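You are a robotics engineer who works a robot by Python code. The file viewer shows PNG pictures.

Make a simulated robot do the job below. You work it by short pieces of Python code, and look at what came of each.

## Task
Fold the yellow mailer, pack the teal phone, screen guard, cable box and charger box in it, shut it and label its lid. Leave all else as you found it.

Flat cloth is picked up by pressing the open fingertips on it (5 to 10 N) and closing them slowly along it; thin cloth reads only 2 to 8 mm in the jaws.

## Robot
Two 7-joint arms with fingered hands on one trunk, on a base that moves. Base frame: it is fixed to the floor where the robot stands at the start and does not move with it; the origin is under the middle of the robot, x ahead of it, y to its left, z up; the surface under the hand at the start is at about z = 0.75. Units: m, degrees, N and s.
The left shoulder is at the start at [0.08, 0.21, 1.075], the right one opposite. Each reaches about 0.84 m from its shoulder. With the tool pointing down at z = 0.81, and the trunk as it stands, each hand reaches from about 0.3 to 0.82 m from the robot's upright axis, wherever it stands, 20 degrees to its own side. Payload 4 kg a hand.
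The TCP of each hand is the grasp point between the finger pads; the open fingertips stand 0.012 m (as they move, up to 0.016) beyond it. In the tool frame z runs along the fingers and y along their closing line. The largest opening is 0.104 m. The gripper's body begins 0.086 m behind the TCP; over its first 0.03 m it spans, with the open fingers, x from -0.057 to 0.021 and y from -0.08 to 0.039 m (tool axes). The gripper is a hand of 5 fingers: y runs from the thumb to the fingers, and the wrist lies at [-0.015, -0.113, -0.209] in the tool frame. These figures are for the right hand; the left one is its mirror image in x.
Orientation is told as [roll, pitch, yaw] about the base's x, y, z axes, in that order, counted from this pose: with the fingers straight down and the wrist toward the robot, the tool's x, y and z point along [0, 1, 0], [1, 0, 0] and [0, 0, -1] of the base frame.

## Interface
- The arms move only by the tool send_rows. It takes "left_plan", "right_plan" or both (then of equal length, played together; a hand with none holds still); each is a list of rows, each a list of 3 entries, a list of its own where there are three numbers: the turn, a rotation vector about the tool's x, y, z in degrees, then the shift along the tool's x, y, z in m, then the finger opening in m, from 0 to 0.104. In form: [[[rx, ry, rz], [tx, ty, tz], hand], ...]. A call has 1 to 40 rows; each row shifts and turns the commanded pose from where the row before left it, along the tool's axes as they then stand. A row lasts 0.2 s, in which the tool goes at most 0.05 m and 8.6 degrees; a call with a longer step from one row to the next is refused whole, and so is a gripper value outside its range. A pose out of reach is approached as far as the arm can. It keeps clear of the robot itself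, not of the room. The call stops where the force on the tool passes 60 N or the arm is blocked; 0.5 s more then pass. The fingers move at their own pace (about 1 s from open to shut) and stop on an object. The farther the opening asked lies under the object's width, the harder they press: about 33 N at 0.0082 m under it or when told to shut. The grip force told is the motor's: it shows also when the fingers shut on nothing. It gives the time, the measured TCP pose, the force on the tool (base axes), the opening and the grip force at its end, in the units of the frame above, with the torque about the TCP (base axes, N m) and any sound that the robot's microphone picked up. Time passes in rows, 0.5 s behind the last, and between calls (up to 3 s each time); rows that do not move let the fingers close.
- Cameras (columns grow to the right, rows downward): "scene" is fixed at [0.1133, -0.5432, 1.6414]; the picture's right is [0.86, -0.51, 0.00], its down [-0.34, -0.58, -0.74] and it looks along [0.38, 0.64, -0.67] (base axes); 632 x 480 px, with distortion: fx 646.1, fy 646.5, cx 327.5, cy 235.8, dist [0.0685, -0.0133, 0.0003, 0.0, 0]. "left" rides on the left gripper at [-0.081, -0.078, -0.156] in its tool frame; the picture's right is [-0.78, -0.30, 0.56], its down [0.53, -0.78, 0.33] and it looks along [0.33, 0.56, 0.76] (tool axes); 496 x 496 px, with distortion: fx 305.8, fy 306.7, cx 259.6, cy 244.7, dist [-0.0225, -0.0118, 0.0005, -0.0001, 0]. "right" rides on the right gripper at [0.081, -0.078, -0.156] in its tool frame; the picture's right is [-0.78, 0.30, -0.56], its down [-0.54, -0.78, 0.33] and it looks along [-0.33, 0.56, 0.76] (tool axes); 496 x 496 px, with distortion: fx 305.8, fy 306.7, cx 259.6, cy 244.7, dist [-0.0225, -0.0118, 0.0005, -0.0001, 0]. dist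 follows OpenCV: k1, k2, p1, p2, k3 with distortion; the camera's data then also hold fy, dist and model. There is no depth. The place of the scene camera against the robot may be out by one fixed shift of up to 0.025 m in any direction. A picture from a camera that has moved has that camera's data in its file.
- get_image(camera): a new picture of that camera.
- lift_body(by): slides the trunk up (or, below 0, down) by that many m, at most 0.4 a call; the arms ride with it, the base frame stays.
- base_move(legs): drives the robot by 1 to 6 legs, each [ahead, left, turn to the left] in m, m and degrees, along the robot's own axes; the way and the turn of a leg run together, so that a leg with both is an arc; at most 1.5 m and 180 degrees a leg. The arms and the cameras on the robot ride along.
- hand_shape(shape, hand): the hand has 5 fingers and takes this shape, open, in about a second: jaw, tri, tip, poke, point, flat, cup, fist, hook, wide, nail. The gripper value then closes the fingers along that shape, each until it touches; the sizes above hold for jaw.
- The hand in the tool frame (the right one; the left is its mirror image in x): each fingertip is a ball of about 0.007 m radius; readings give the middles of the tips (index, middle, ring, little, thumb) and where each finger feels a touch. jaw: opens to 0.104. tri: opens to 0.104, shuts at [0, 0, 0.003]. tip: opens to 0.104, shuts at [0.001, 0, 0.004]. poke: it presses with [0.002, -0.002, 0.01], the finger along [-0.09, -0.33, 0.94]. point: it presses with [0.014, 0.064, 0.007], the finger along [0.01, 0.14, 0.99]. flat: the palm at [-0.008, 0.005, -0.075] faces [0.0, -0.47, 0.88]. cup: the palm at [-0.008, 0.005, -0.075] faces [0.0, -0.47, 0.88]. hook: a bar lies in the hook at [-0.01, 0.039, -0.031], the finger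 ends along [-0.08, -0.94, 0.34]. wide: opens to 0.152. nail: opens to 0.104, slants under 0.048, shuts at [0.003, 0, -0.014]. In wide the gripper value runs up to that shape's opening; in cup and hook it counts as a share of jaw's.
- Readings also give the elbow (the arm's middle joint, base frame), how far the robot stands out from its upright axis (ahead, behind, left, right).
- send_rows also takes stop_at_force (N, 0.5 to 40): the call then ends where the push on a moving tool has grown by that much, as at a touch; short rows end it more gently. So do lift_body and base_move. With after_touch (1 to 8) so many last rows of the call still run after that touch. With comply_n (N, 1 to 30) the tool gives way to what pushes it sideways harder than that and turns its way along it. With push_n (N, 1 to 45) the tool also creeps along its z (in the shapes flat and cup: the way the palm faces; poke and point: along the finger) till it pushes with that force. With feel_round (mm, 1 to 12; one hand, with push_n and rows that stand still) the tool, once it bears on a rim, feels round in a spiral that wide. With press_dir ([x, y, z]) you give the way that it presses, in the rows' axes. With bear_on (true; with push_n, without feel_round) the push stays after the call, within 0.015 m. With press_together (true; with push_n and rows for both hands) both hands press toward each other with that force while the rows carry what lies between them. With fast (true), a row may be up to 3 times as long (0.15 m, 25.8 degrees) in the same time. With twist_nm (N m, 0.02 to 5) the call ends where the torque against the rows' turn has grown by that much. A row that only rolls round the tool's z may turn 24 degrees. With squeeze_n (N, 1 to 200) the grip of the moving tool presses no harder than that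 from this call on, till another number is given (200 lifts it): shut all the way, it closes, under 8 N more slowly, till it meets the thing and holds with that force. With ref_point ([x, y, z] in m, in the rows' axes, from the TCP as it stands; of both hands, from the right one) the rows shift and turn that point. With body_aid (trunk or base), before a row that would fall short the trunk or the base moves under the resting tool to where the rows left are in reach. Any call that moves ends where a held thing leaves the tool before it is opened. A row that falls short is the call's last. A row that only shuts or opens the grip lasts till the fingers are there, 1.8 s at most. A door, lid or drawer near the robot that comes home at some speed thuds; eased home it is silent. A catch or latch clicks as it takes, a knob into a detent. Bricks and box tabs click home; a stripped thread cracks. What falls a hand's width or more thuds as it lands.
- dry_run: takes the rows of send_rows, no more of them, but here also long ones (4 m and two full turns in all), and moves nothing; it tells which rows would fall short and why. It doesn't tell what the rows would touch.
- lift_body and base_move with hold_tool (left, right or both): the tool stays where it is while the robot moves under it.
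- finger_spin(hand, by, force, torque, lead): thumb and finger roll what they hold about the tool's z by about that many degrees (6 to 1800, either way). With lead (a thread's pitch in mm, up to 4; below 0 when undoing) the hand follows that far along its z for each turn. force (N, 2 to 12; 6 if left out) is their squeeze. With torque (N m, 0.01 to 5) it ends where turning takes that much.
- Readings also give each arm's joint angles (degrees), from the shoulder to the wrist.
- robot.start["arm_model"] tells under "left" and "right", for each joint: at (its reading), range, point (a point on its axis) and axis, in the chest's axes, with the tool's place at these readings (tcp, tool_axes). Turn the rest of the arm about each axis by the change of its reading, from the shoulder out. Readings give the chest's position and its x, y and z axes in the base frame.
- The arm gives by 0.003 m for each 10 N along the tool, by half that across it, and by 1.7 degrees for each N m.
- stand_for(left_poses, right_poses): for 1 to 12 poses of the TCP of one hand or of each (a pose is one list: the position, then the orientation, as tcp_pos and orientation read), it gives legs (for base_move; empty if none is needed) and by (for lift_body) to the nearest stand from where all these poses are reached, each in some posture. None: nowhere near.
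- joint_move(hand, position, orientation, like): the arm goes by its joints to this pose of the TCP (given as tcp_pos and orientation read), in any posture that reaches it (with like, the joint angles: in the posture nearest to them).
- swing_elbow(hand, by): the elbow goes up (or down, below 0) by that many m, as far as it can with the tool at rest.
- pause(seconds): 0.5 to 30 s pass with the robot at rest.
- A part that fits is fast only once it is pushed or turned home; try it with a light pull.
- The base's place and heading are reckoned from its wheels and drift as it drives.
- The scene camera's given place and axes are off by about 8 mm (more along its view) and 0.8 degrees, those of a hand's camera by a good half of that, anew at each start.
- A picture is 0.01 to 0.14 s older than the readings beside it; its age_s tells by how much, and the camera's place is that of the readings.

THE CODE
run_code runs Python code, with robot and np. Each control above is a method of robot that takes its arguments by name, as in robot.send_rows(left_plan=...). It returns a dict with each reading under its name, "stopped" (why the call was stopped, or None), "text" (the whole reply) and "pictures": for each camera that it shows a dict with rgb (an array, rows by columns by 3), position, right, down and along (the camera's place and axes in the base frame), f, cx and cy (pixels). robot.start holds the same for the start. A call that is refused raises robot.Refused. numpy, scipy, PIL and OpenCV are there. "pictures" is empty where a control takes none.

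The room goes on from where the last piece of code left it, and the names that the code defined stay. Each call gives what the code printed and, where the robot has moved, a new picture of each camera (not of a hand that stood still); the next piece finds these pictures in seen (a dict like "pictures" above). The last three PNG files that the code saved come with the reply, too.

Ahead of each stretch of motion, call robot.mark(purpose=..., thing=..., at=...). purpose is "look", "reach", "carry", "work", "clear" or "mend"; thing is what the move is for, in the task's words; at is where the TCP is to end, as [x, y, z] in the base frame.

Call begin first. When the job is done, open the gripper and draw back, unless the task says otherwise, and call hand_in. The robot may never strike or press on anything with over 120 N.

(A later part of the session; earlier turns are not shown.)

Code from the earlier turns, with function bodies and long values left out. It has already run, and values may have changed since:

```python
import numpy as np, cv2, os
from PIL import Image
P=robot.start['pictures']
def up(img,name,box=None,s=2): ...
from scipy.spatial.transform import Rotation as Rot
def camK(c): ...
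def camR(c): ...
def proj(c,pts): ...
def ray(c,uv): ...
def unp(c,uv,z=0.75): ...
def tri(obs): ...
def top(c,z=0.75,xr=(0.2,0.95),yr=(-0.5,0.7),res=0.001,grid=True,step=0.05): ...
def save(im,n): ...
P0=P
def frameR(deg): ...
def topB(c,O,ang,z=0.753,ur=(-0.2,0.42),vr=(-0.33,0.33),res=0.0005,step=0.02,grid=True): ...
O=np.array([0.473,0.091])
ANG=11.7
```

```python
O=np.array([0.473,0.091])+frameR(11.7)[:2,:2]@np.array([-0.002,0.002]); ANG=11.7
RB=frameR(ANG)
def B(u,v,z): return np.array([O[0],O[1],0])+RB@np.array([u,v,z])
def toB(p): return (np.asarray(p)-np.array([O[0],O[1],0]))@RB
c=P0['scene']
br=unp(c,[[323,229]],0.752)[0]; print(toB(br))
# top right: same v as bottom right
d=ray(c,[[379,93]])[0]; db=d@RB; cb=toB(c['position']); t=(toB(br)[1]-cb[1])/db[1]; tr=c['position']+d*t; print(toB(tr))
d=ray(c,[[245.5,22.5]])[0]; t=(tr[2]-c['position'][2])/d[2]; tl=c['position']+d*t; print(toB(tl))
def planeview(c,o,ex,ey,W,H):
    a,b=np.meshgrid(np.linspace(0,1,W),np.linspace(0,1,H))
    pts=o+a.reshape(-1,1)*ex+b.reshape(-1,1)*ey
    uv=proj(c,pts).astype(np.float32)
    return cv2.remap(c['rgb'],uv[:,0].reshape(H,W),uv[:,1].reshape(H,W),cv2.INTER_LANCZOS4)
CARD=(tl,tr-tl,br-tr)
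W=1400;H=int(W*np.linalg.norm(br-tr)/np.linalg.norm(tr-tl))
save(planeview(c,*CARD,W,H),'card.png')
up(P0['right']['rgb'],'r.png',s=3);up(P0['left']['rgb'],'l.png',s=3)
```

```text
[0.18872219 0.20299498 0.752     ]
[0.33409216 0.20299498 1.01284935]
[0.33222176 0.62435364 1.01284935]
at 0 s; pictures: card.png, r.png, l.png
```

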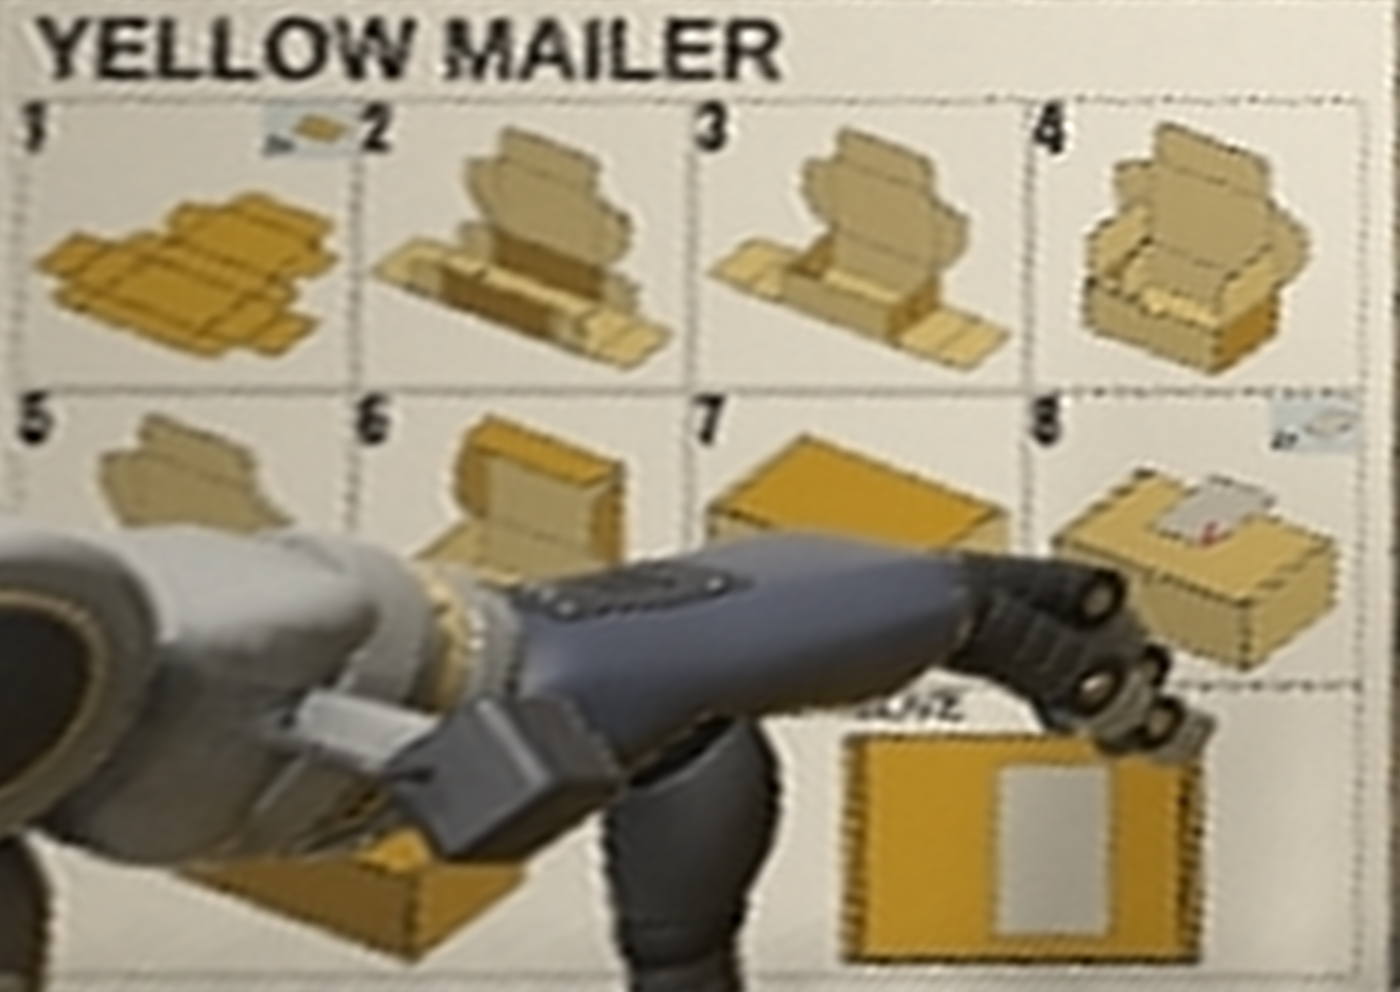

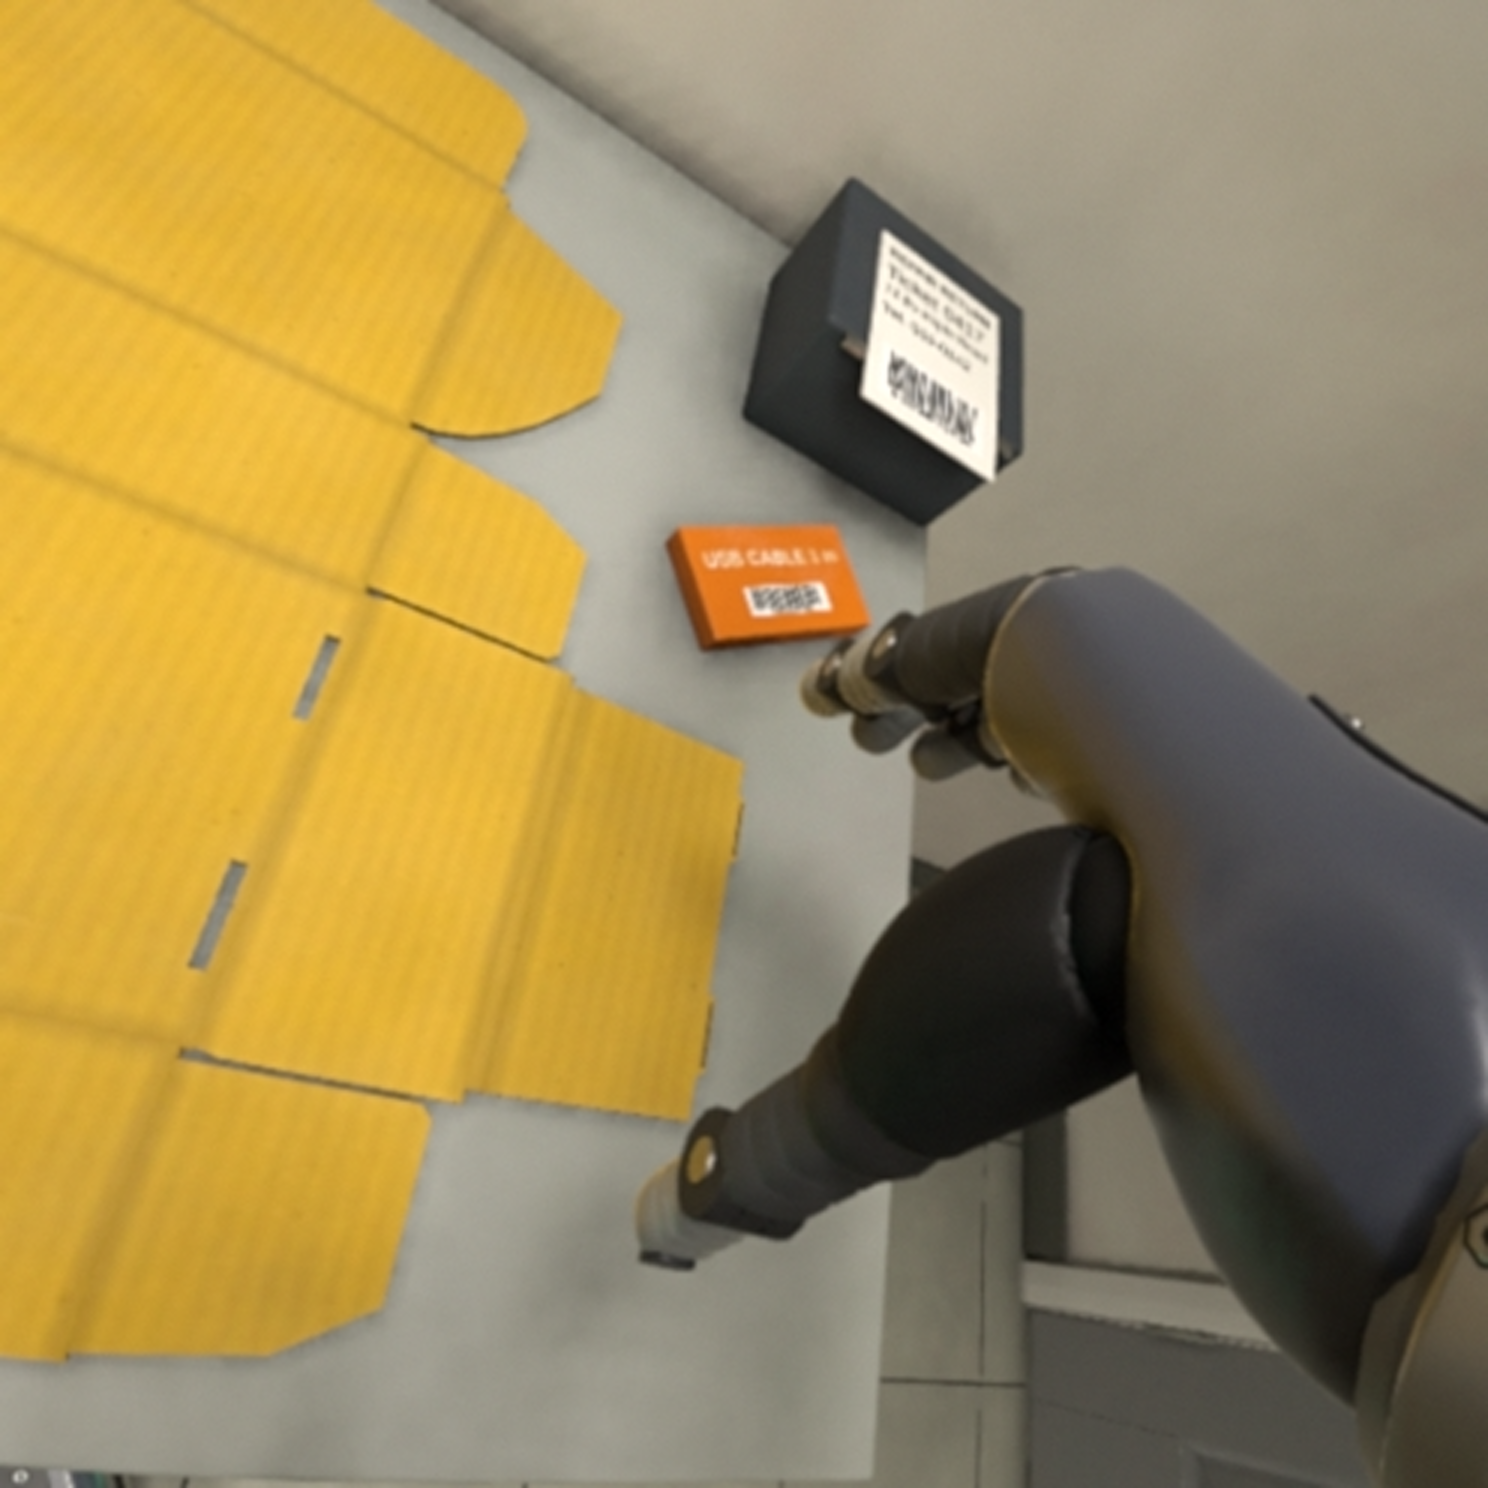

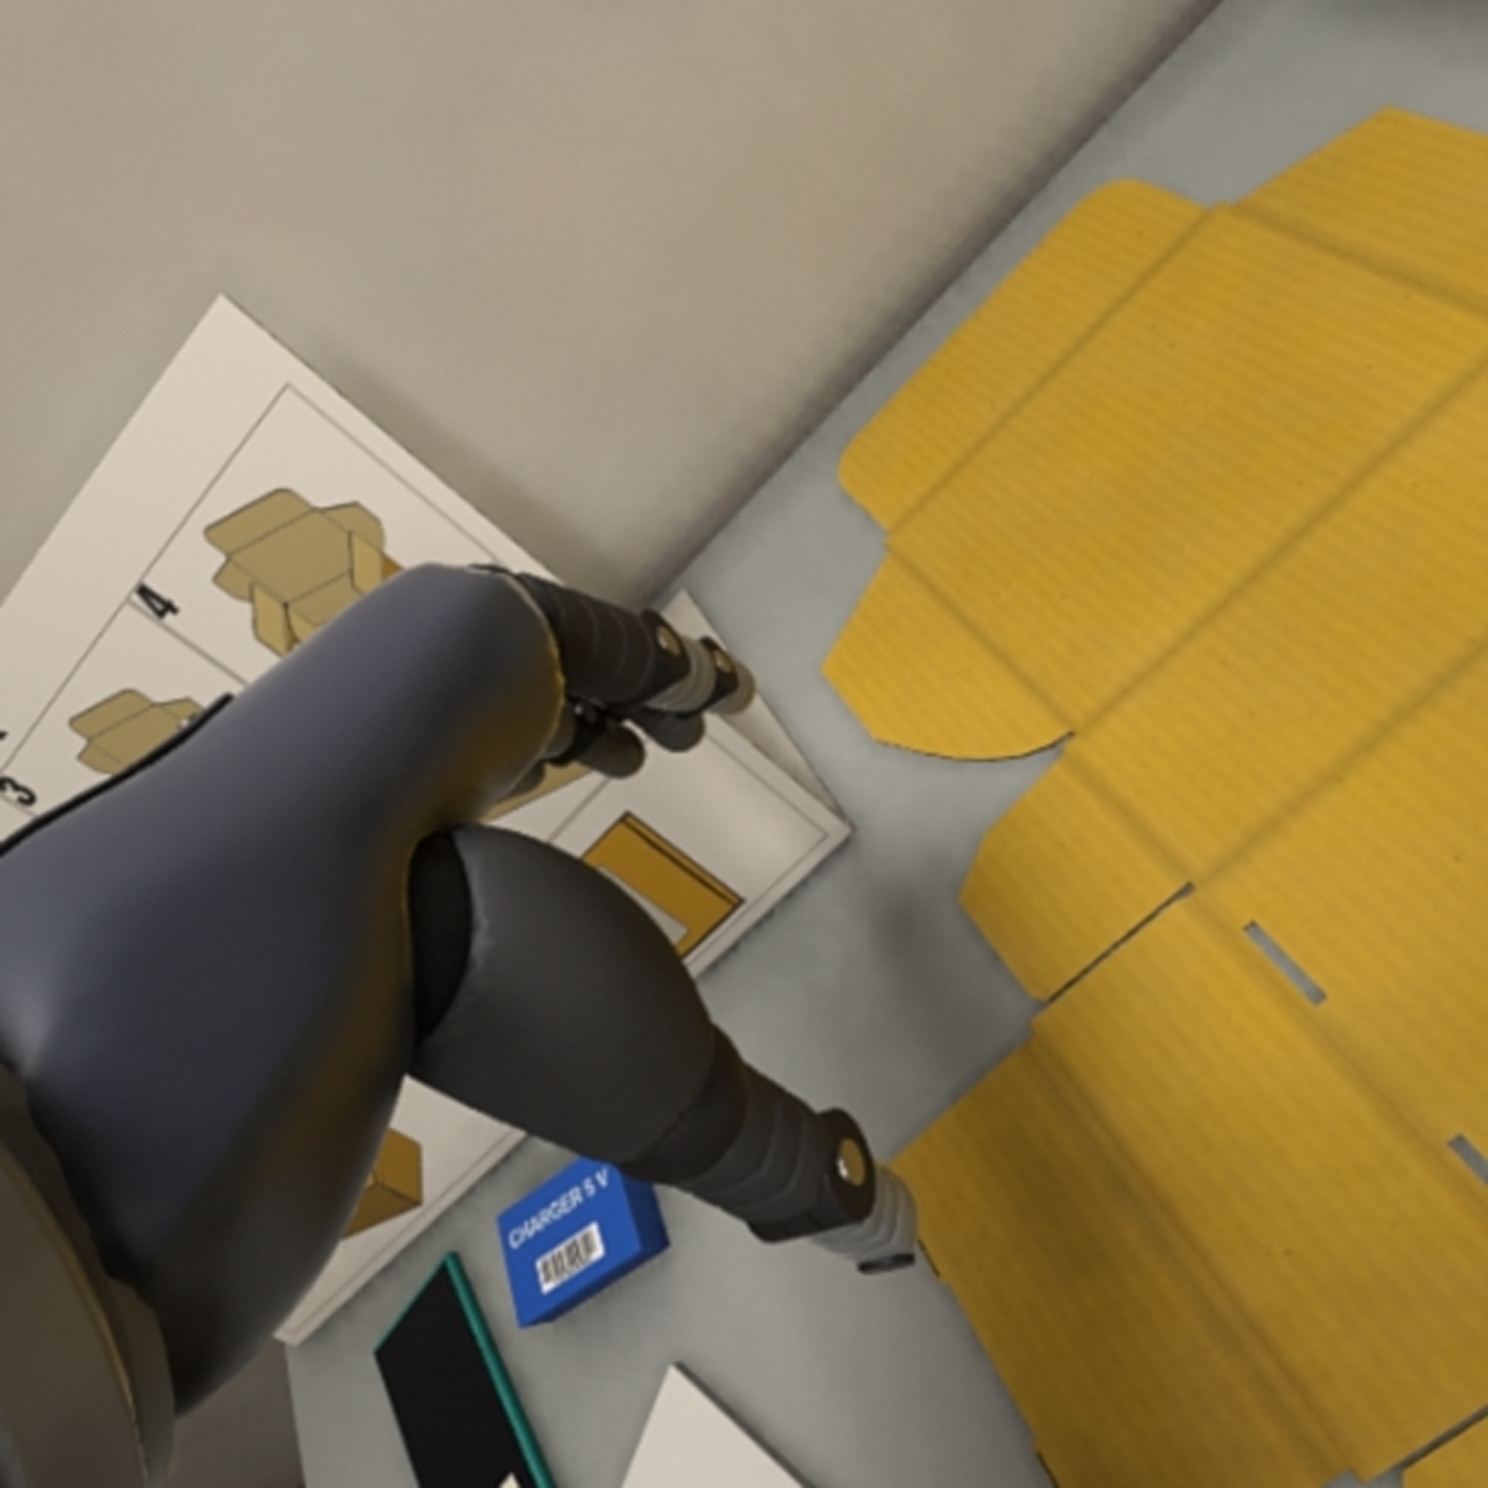

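```python
from scipy.optimize import least_squares
AM=robot.start['arm_model']
R0=np.array([[0,1,0],[1,0,0],[0,0,-1.]]).T
def ori2R(o): return Rot.from_euler('xyz',o,degrees=True).as_matrix()@R0
def R2ori(R): return Rot.from_matrix(R@R0.T).as_euler('xyz',degrees=True)
def orth(M):
    u,s,vt=np.linalg.svd(M); return u@vt
def fk(h,q):
    m=AM[h]; R=np.eye(3); t=np.zeros(3); pts=[]
    for i in range(7):
        a=np.array(m['axis'][i]);a=a/np.linalg.norm(a);p=np.array(m['point'][i])
        pts.append(R@p+t)
        Ri=Rot.from_rotvec(a*np.radians(q[i]-m['at'][i])).as_matrix()
        t=R@(p-Ri@p)+t; R=R@Ri
    return R@np.array(m['tcp'])+t, R@orth(np.array(m['tool_axes']).T), np.array(pts)
def ik(h,p,R,q0=None,w=0.002):
    m=AM[h]; lo,hi=np.array(m['range']).T
    if q0 is None: q0=np.array(m['at'])
    q0=np.clip(q0,lo+1,hi-1)
    mid=(lo+hi)/2; half=(hi-lo)/2
    def f(q):
        pp,RR,pts=fk(h,q)
        return np.r_[(pp-p)*10,Rot.from_matrix(RR@R.T).as_rotvec(),w*((q-mid)/half)**3*3]
    s=least_squares(f,q0,bounds=(lo,hi),max_nfev=60)
    pp,RR,pts=fk(h,s.x)
    return s.x,np.linalg.norm(pp-p),np.degrees(Rot.from_matrix(RR@R.T).magnitude()),pts
def Rz(d): return Rot.from_euler('z',d,degrees=True).as_matrix()
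def Rx(d): return Rot.from_euler('x',d,degrees=True).as_matrix()
def Ry(d): return Rot.from_euler('y',d,degrees=True).as_matrix()
def HO(yaw,tilt=0,roll=0):
    # box-frame orientation; tilt>0: fingers side up (tool z swings toward +y tool); roll about closing line
    return Rz(yaw)@Ry(-tilt)@Rx(roll)@R0
print(HO(0,20)[:,2], HO(90,20)[:,2],HO(0,0,20)[:,2])
poses={'front scoop':('right',(-0.135,-0.07,0.765),HO(0,15)),
'front up':('right',(-0.04,-0.07,0.82),HO(0,0)),
'lid scoop':('right',(0.27,-0.125,0.765),HO(0,-15)),
'lid up':('right',(0.03,-0.125,0.96),HO(0,20)),
'lid up2':('right',(0.03,-0.125,0.96),HO(20,50)),
'side scoop':('right',(0,-0.25,0.765),HO(90,15)),
'side up':('right',(0,-0.1,0.90),HO(90,15)),
'side pinch':('right',(0,-0.115,0.77),HO(90,0)),
'hold':('left',(0.0,0.06,0.765),HO(-45,0)),
'label':('right',(0.25,-0.29,0.83),HO(0,70)),
'phone':('left',(0.07,0.5,0.76),HO(20,0)),
'guard':('left',(-0.03,0.375,0.76),HO(-60,0)),
'cable':('right',(0.16,-0.27,0.76),HO(30,0)),
}
for fwd in (0.05,0.1):
  for lift in (0.1,0.2,0.3):
    print('fwd',fwd,'lift',lift)
    ch=np.array([-0.478+fwd,0,1.075+lift])
    for k,(h,p,R) in poses.items():
        q,e,a,pts=ik(h,np.array(p)-ch,R)
        print('  %-12s e=%.3f a=%.1f'%(k,e,a),np.round(q).astype(int),'elbow',np.round(pts[3]+ch,2))
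```

```text
[ 0.34202014  0.         -0.93969262] [ 7.59437276e-17  3.42020143e-01 -9.39692621e-01] [ 0.          0.34202014 -0.93969262]
fwd 0.05 lift 0.1
  front scoop  e=0.000 a=0.0 [-36 -32 -18 118 -55 -59  66] elbow [-0.49 -0.32  0.93]
  front up     e=0.000 a=0.0 [  1  -1 -33 118 -19 -85  28] elbow [-0.37 -0.22  0.88]
  lid scoop    e=0.000 a=0.0 [ -8  70  22   6 -25 -54   7] elbow [-0.08 -0.16  1.05]
  lid up       e=0.000 a=0.0 [-25  10   6 129 -17 -84  11] elbow [-0.32 -0.19  0.88]
  lid up2      e=0.000 a=0.0 [-17 -19  15 126  45 -26 -37] elbow [-0.46 -0.24  0.9 ]
  side scoop   e=0.000 a=0.0 [  49   30  -32   66   66 -107 -101] elbow [-0.27 -0.32  0.91]
  side up      e=0.000 a=0.0 [  37   33  -40   93   76 -100  -62] elbow [-0.24 -0.31  0.92]
  side pinch   e=0.000 a=0.0 [ 19  20 -21  85  45 -99 -79] elbow [-0.27 -0.25  0.89]
  hold         e=0.000 a=0.0 [ 33   6 -48 101  23 -73 -29] elbow [-0.34  0.23  0.88]
  label        e=0.000 a=0.0 [ 10  22   9  46 -27  42  23] elbow [-0.26 -0.22  0.89]
  phone        e=0.000 a=0.0 [ 38  26   4  73  12 -66 -24] elbow [-0.26  0.28  0.9 ]
  guard        e=0.000 a=0.0 [ 73  27 -42  79  55 -98 -86] elbow [-0.33  0.33  0.9 ]
  cable        e=0.000 a=0.0 [ 10  33  13  65  22 -74 -54] elbow [-0.21 -0.23  0.91]
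fwd 0.05 lift 0.2
  front scoop  e=0.000 a=0.0 [-36 -29 -15  98 -64 -48  83] elbow [-0.48 -0.31  1.02]
  front up     e=0.000 a=0.0 [-19  -9 -11 104 -22 -64  34] elbow [-0.41 -0.24  0.98]
  lid scoop    e=0.010 a=8.6 [ -8  61  67   2 -71 -32  10] elbow [-0.1  -0.16  1.12]
  lid up       e=0.000 a=0.0 [ -8  -6 -11 120 -19 -59  19] elbow [-0.4  -0.22  0.98]
  lid up2      e=0.000 a=0.0 [ -2 -23   3 109  92 -21 -92] elbow [-0.48 -0.21  1.01]
  side scoop   e=0.000 a=0.0 [  43   30  -28   46   62  -96 -117] elbow [-0.26 -0.31  1.01]
  side up      e=0.000 a=0.0 [  24   21  -21   83   60 -100  -82] elbow [-0.27 -0.25  0.99]
  side pinch   e=0.000 a=0.0 [ 11  17 -12  69  40 -87 -93] elbow [-0.29 -0.23  0.98]
  hold         e=0.000 a=0.0 [ 16   1 -29  85  24 -56 -40] elbow [-0.36  0.22  0.98]
  label        e=0.002 a=2.6 [ 13  38  38   2 -52  66  10] elbow [-0.18 -0.24  1.03]
  phone        e=0.000 a=0.0 [ 38  25   4  56  16 -48 -30] elbow [-0.26  0.27  1.  ]
  guard        e=0.000 a=0.0 [  66   23  -34   62   49  -87 -100] elbow [-0.32  0.31  0.99]
  cable        e=0.000 a=0.0 [ 10  32  15  47  25 -58 -64] elbow [-0.21 -0.23  1.01]
fwd 0.05 lift 0.3
  front scoop  e=0.000 a=0.0 [-34 -21 -16  73 -79 -42 106] elbow [-0.45 -0.29  1.1 ]
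  front up     e=0.000 a=0.0 [-29  -8  -3  84 -26 -47  45] elbow [-0.4  -0.24  1.08]
  lid scoop    e=0.045 a=18.9 [ -7  49   0   2 -20 -11  26] elbow [-0.14 -0.18  1.17]
  lid up       e=0.000 a=0.0 [-13 -13  -5 105 -25 -39  29] elbow [-0.43 -0.23  1.09]
  lid up2      e=0.000 a=0.0 [  49  -24  -25   88   99  -45 -120] elbow [-0.45 -0.11  1.11]
  side scoop   e=0.001 a=1.3 [  29   43  -13    2   58  -79 -141] elbow [-0.19 -0.31  1.14]
  side up      e=0.000 a=0.0 [ 19  17 -16  67  56 -90 -98] elbow [-0.28 -0.24  1.08]
  side pinch   e=0.000 a=0.0 [   0   20    5   45   37  -73 -108] elbow [-0.27 -0.21  1.09]
  hold         e=0.000 a=0.0 [ 16   5 -32  62  33 -38 -50] elbow [-0.34  0.22  1.08]
  label        e=0.023 a=20.8 [ 11  37  65   2 -76  50   6] elbow [-0.18 -0.22  1.13]
  phone        e=0.000 a=0.0 [ 42  32  -5  26  31 -25 -42] elbow [-0.25  0.31  1.11]
  guard        e=0.000 a=0.0 [  58   28  -33   34   57  -70 -114] elbow [-0.29  0.32  1.1 ]
  cable        e=0.000 a=0.0 [ 16  45  15   4  38 -34 -88] elbow [-0.16 -0.26  1.15]
fwd 0.1 lift 0.1
  front scoop  e=0.000 a=0.0 [-44 -37 -23 119 -64 -66  78] elbow [-0.44 -0.35  0.95]
  front up     e=0.000 a=0.0 [-13 -11 -25 125 -25 -84  32] elbow [-0.37 -0.23  0.88]
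  lid scoop    e=0.000 a=0.0 [-14  51  16  40 -14 -69   3] elbow [-0.09 -0.15  0.97]
  lid up       e=0.000 a=0.0 [-33   2   8 138 -21 -86  15] elbow [-0.31 -0.21  0.87]
  lid up2      e=0.000 a=0.0 [-12 -32  10 133  54 -21 -47] elbow [-0.47 -0.24  0.93]
  side scoop   e=0.000 a=0.0 [  71   28  -58   77   75 -104  -98] elbow [-0.27 -0.34  0.9 ]
  side up      e=0.000 a=0.0 [  40   24  -38  104   72 -106  -61] elbow [-0.23 -0.29  0.89]
  side pinch   e=0.000 a=0.0 [  24   11  -24   96   43 -102  -80] elbow [-0.27 -0.23  0.88]
  hold         e=0.000 a=0.0 [ 31  -7 -42 110  17 -74 -36] elbow [-0.35  0.19  0.88]
  label        e=0.000 a=0.0 [  5  12  16  59 -32  41  28] elbow [-0.26 -0.21  0.88]
  phone        e=0.000 a=0.0 [ 40  20   8  83  15 -69 -29] elbow [-0.23  0.26  0.89]
  guard        e=0.000 a=0.0 [  77   19  -35   87   49 -107  -92] elbow [-0.29  0.29  0.89]
  cable        e=0.000 a=0.0 [ 16  23   5  78  26 -77 -51] elbow [-0.2  -0.24  0.89]
fwd 0.1 lift 0.2
  front scoop  e=0.000 a=0.0 [-42 -33 -20  99 -70 -56  93] elbow [-0.43 -0.34  1.03]
  front up     e=0.000 a=0.0 [-28 -17  -9 110 -26 -64  42] elbow [-0.39 -0.26  0.99]
  lid scoop    e=0.000 a=0.0 [ -9  54   6  15  -9 -47   9] elbow [-0.07 -0.17  1.08]
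  lid up       e=0.000 a=0.0 [-22 -17  -2 127 -24 -58  27] elbow [-0.4  -0.25  0.99]
  lid up2      e=0.000 a=0.0 [-30 -36  15 114 -22   9  30] elbow [-0.47 -0.3   1.04]
  side scoop   e=0.000 a=0.0 [  28   19    7   58   40 -107 -123] elbow [-0.23 -0.25  0.99]
  side up      e=0.000 a=0.0 [  26   11  -19   94   57 -104  -82] elbow [-0.27 -0.23  0.98]
  side pinch   e=0.000 a=0.0 [  4   7  -1  80  37 -90 -94] elbow [-0.29 -0.21  0.97]
  hold         e=0.000 a=0.0 [ 29 -11 -36  93  20 -57 -47] elbow [-0.37  0.18  0.98]
  label        e=0.000 a=0.0 [ 12  24  14  21 -29  64  15] elbow [-0.2  -0.23  0.99]
  phone        e=0.000 a=0.0 [ 44  17   3  66  19 -51 -35] elbow [-0.25  0.26  0.98]
  guard        e=0.000 a=0.0 [  63   14  -17   70   39  -95 -107] elbow [-0.28  0.26  0.98]
  cable        e=0.000 a=0.0 [  9  22  16  61  27 -62 -64] elbow [-0.21 -0.22  0.99]
fwd 0.1 lift 0.3
  front scoop  e=0.000 a=0.0 [-39 -25 -21  74 -80 -50 112] elbow [-0.41 -0.31  1.11]
  front up     e=0.000 a=0.0 [-29 -16  -8  90 -32 -47  52] elbow [-0.39 -0.26  1.09]
  lid scoop    e=0.019 a=11.2 [ -9  50  74   2 -82 -18  15] elbow [-0.08 -0.16  1.18]
  lid up       e=0.000 a=0.0 [-23 -22  -1 111 -34 -39  40] elbow [-0.42 -0.26  1.11]
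  lid up2      e=0.000 a=0.0 [-24 -30  11  93 -14  25  18] elbow [-0.45 -0.28  1.13]
  side scoop   e=0.000 a=0.0 [  27   28   17   25   29  -90 -140] elbow [-0.19 -0.26  1.1 ]
  side up      e=0.000 a=0.0 [ 22   8 -14  78  53 -94 -98] elbow [-0.28 -0.22  1.08]
  side pinch   e=0.000 a=0.0 [ -23   11   35   58   31  -77 -111] elbow [-0.27 -0.18  1.08]
  hold         e=0.000 a=0.0 [ 22  -6 -32  71  30 -39 -55] elbow [-0.35  0.2   1.08]
  label        e=0.014 a=14.8 [ 13  31  67   2 -80  61   8] elbow [-0.15 -0.23  1.12]
  phone        e=0.000 a=0.0 [ 45  22   1  40  30 -32 -47] elbow [-0.23  0.28  1.09]
  guard        e=0.000 a=0.0 [  60   19  -17   45   42  -78 -119] elbow [-0.27  0.28  1.09]
  cable        e=0.000 a=0.0 [ 10  28  23  33  31 -45 -82] elbow [-0.17 -0.23  1.1 ]
at 0 s; pictures: none, as the robot has not moved
```

```python
robot.mark(purpose="reach",thing="yellow mailer",at=[0.58,-0.02,1.04])
r=robot.lift_body(by=0.15)
r=robot.base_move(legs=[[0.09,0.004,11.5]])
print(r['text'])
```

```text
time: 4.2
left_tcp_pos: [0.5284, 0.3892, 1.083]
left_orientation: [-0.1, 0.1, 11.8]
left_ft_force: [-0.1, 0.5, 0.2]
left_moment: [-0.02, -0.01, 0.0]
left_grip_width: 0.1038
left_finger_force: 0.1
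left_shape: jaw
left_fingertips: [[-0.0061, 0.0575, 0.0025], [0.0112, 0.0586, 0.0037], [0.0281, 0.0602, 0.0006], [0.0437, 0.0571, -0.0189], [-0.0002, -0.0589, 0.002]]
left_joint angles: [30.5, 51.2, -19.0, 106.3, 25.3, -115.4, 5.9]
left_elbow: [0.2859, 0.3873, 1.0203]
right_tcp_pos: [0.5827, -0.0079, 1.0422]
right_orientation: [-0.1, 0.1, 11.8]
right_ft_force: [0.2, 0.6, -0.6]
right_moment: [-0.04, -0.01, 0.04]
right_grip_width: 0.1038
right_finger_force: 0.1
right_shape: jaw
right_fingertips: [[0.0058, 0.0581, 0.0031], [-0.0108, 0.0589, 0.0035], [-0.0286, 0.0593, -0.0004], [-0.0431, 0.0576, -0.0185], [-0.0001, -0.059, 0.0026]]
right_joint angles: [-21.2, 38.9, 7.8, 114.2, -14.4, -115.4, 3.0]
right_elbow: [0.3541, -0.075, 0.977]
trunk travel left (down, up): [-0.599, 0.241]
robot x, y, heading: [0.0897, 0.0133, 11.7]
stands out: [0.582, 0.27, 0.39, 0.293]
chest position: [0.0941, 0.0154, 1.2242]
chest axes: [[0.9788, 0.2049, -0.0026], [-0.2049, 0.9788, -0.0007], [0.0024, 0.0012, 1.0]]
at 4 s; pictures: scene, right, left
```

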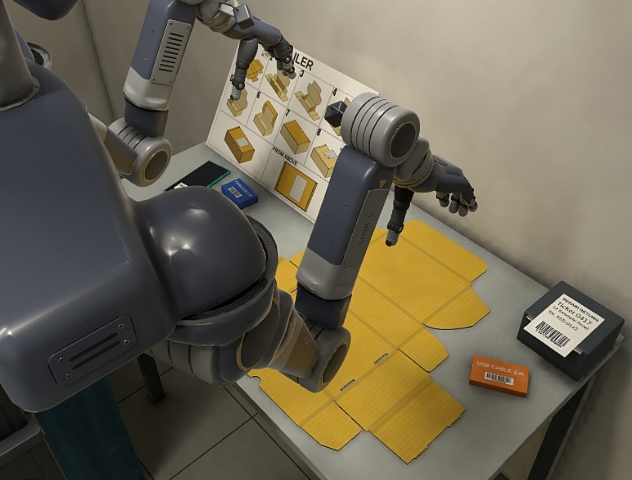

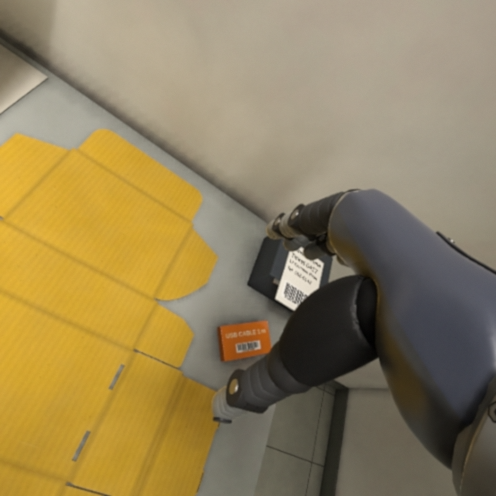

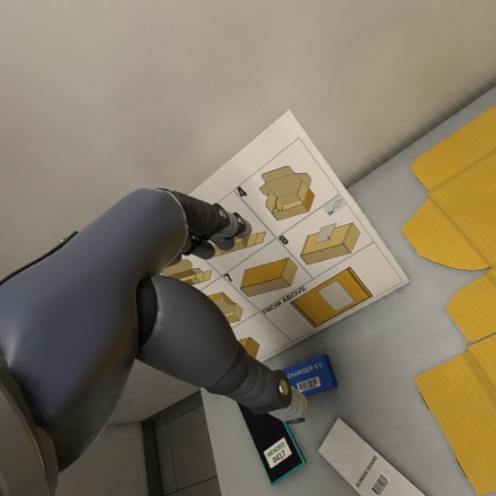

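```python
P1=dict(seen)
W=1200;H=int(W*0.297/0.42)
save(np.vstack([planeview(P1['left'],*CARD,W,H),planeview(P1['scene'],*CARD,W,H)]),'card.png')
save(topB(P1['left'],O,ANG,z=0.752,ur=(-0.18,0.38),vr=(0,0.66)),'t_l.png')
save(topB(P1['right'],O,ANG,z=0.752,ur=(-0.18,0.42),vr=(-0.42,0.24)),'t_r.png')
```

```text
at 4 s; pictures: card.png, t_l.png, t_r.png
```

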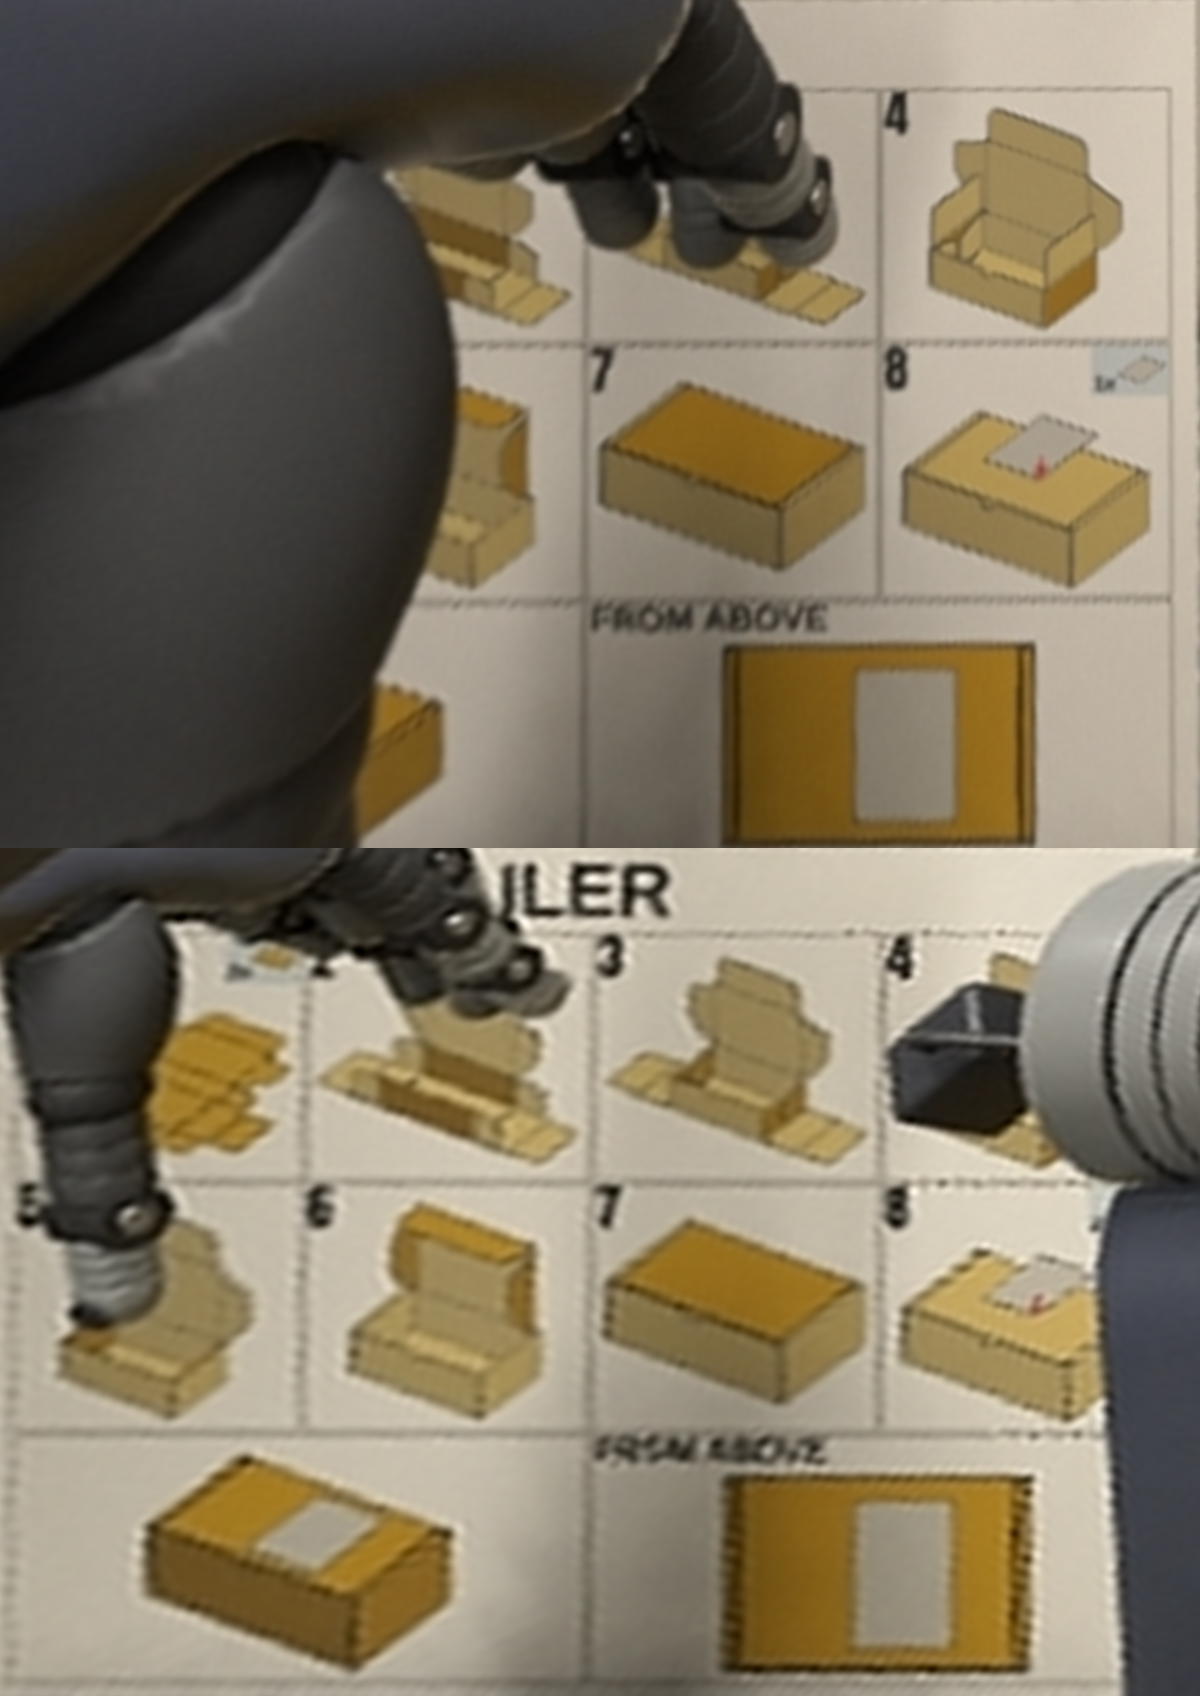

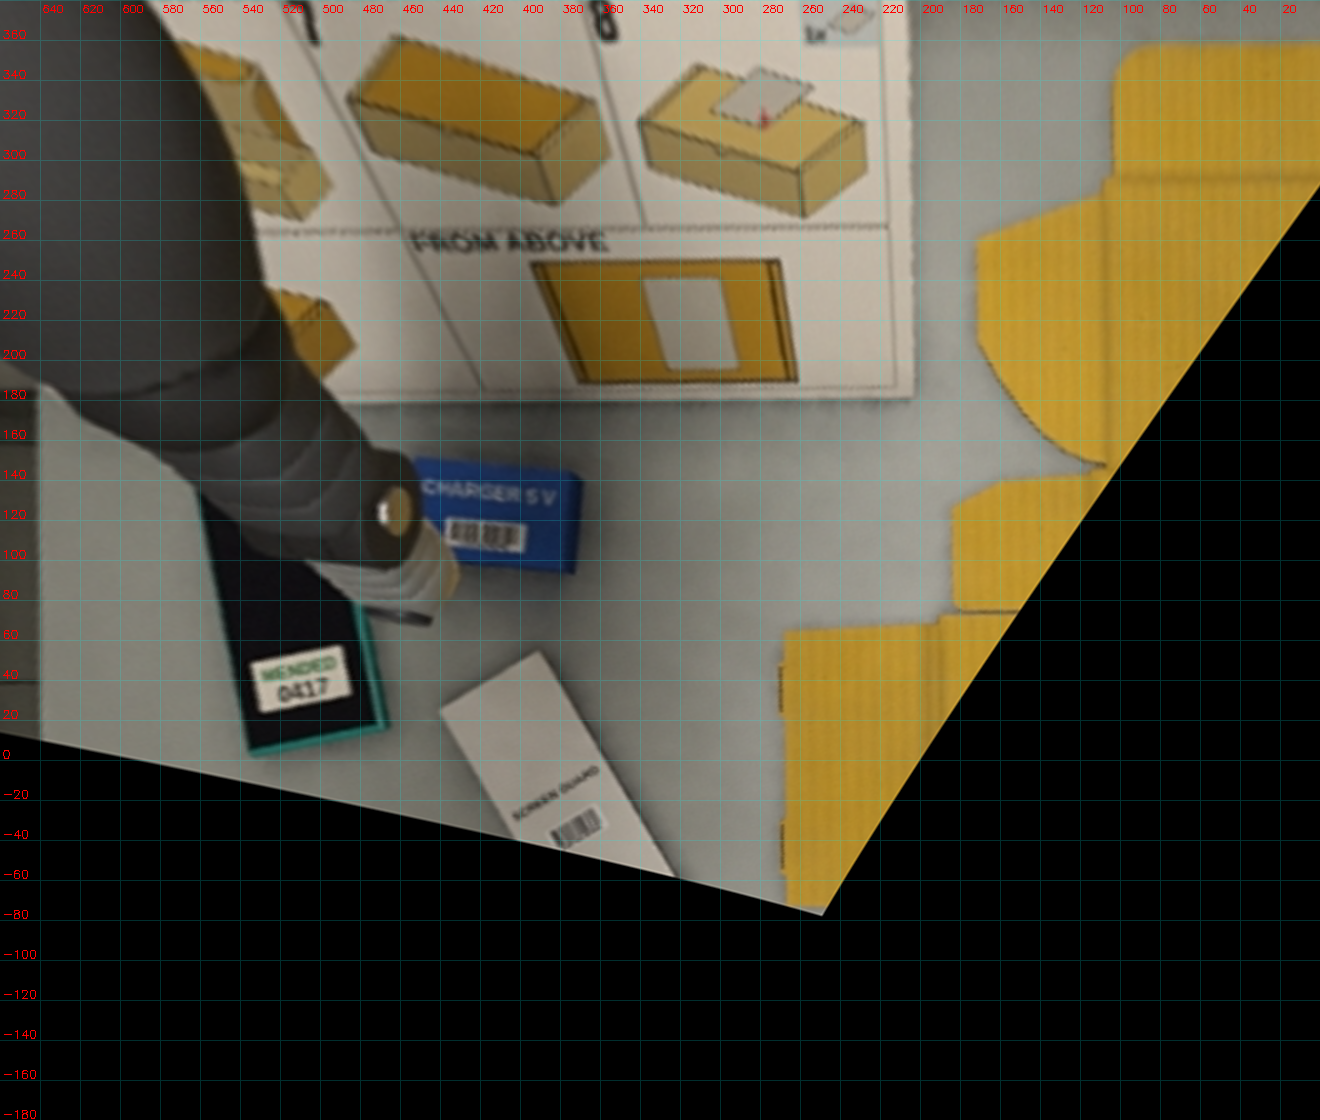

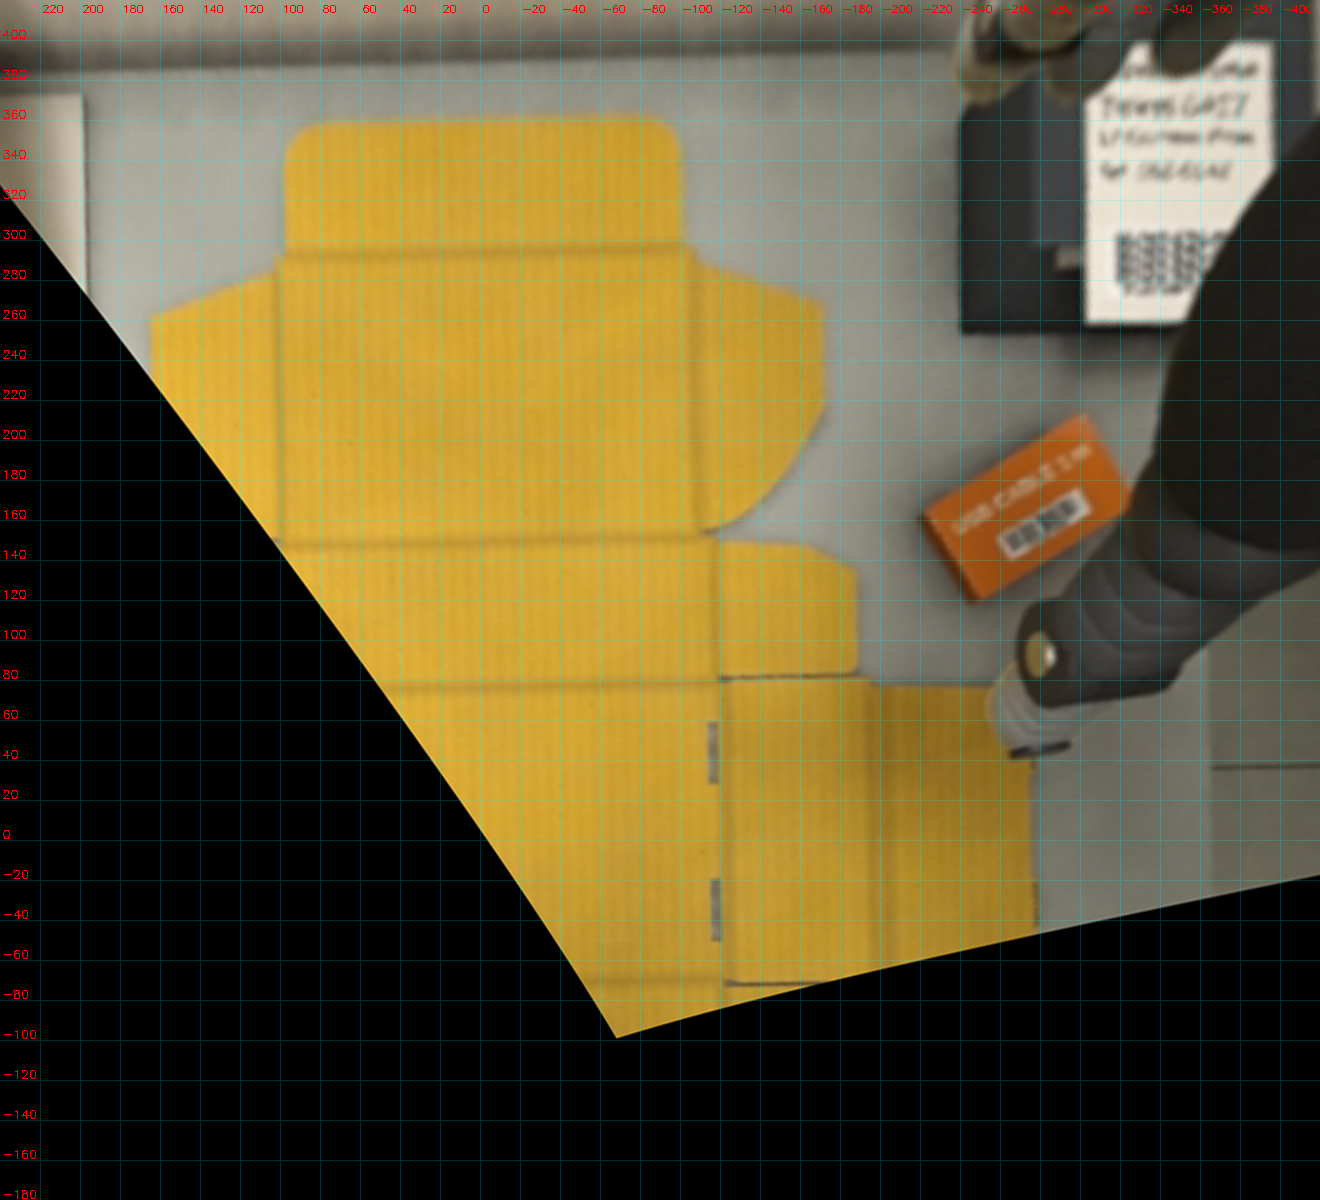

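```python
robot.mark(purpose="reach",thing="yellow mailer",at=B(-0.135,-0.07,0.78).round(3).tolist())
r=robot.hand_shape(shape='nail',hand='right')
r=robot.hand_shape(shape='nail',hand='left')
print(r['text'])
LAST=r
```

```text
time: 6.3
left_tcp_pos: [0.5284, 0.3893, 1.083]
left_orientation: [-0.1, 0.1, 11.9]
left_ft_force: [-0.3, -0.8, -0.3]
left_moment: [0.0, 0.04, 0.0]
left_grip_width: 0.1035
left_finger_force: 0.2
left_shape: nail
left_fingertips: [[-0.0013, 0.0578, 0.0029], [0.0094, -0.0031, -0.0446], [0.0244, -0.0058, -0.0536], [0.0373, -0.0092, -0.0573], [-0.0002, -0.0589, 0.002]]
left_joint angles: [30.5, 51.2, -19.0, 106.3, 25.3, -115.4, 5.9]
left_elbow: [0.2859, 0.3873, 1.0203]
right_tcp_pos: [0.5827, -0.0079, 1.042]
right_orientation: [-0.1, 0.1, 11.8]
right_ft_force: [-0.1, 0.9, 0.2]
right_moment: [0.0, 0.0, -0.01]
right_grip_width: 0.0975
right_finger_force: 0.1
right_shape: nail
right_fingertips: [[-0.0002, 0.058, 0.003], [-0.0088, -0.0041, -0.0469], [-0.0256, -0.0069, -0.0549], [-0.0365, -0.0079, -0.0611], [-0.0003, -0.0599, 0.0016]]
right_joint angles: [-21.2, 38.9, 7.8, 114.1, -14.4, -115.4, 3.0]
right_elbow: [0.3541, -0.075, 0.977]
trunk travel left (down, up): [-0.599, 0.241]
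robot x, y, heading: [0.0897, 0.0132, 11.7]
stands out: [0.573, 0.27, 0.39, 0.293]
chest position: [0.094, 0.0153, 1.2242]
chest axes: [[0.9788, 0.2049, -0.0026], [-0.2049, 0.9788, -0.0007], [0.0024, 0.0012, 1.0]]
at 7 s; pictures: scene, right
```

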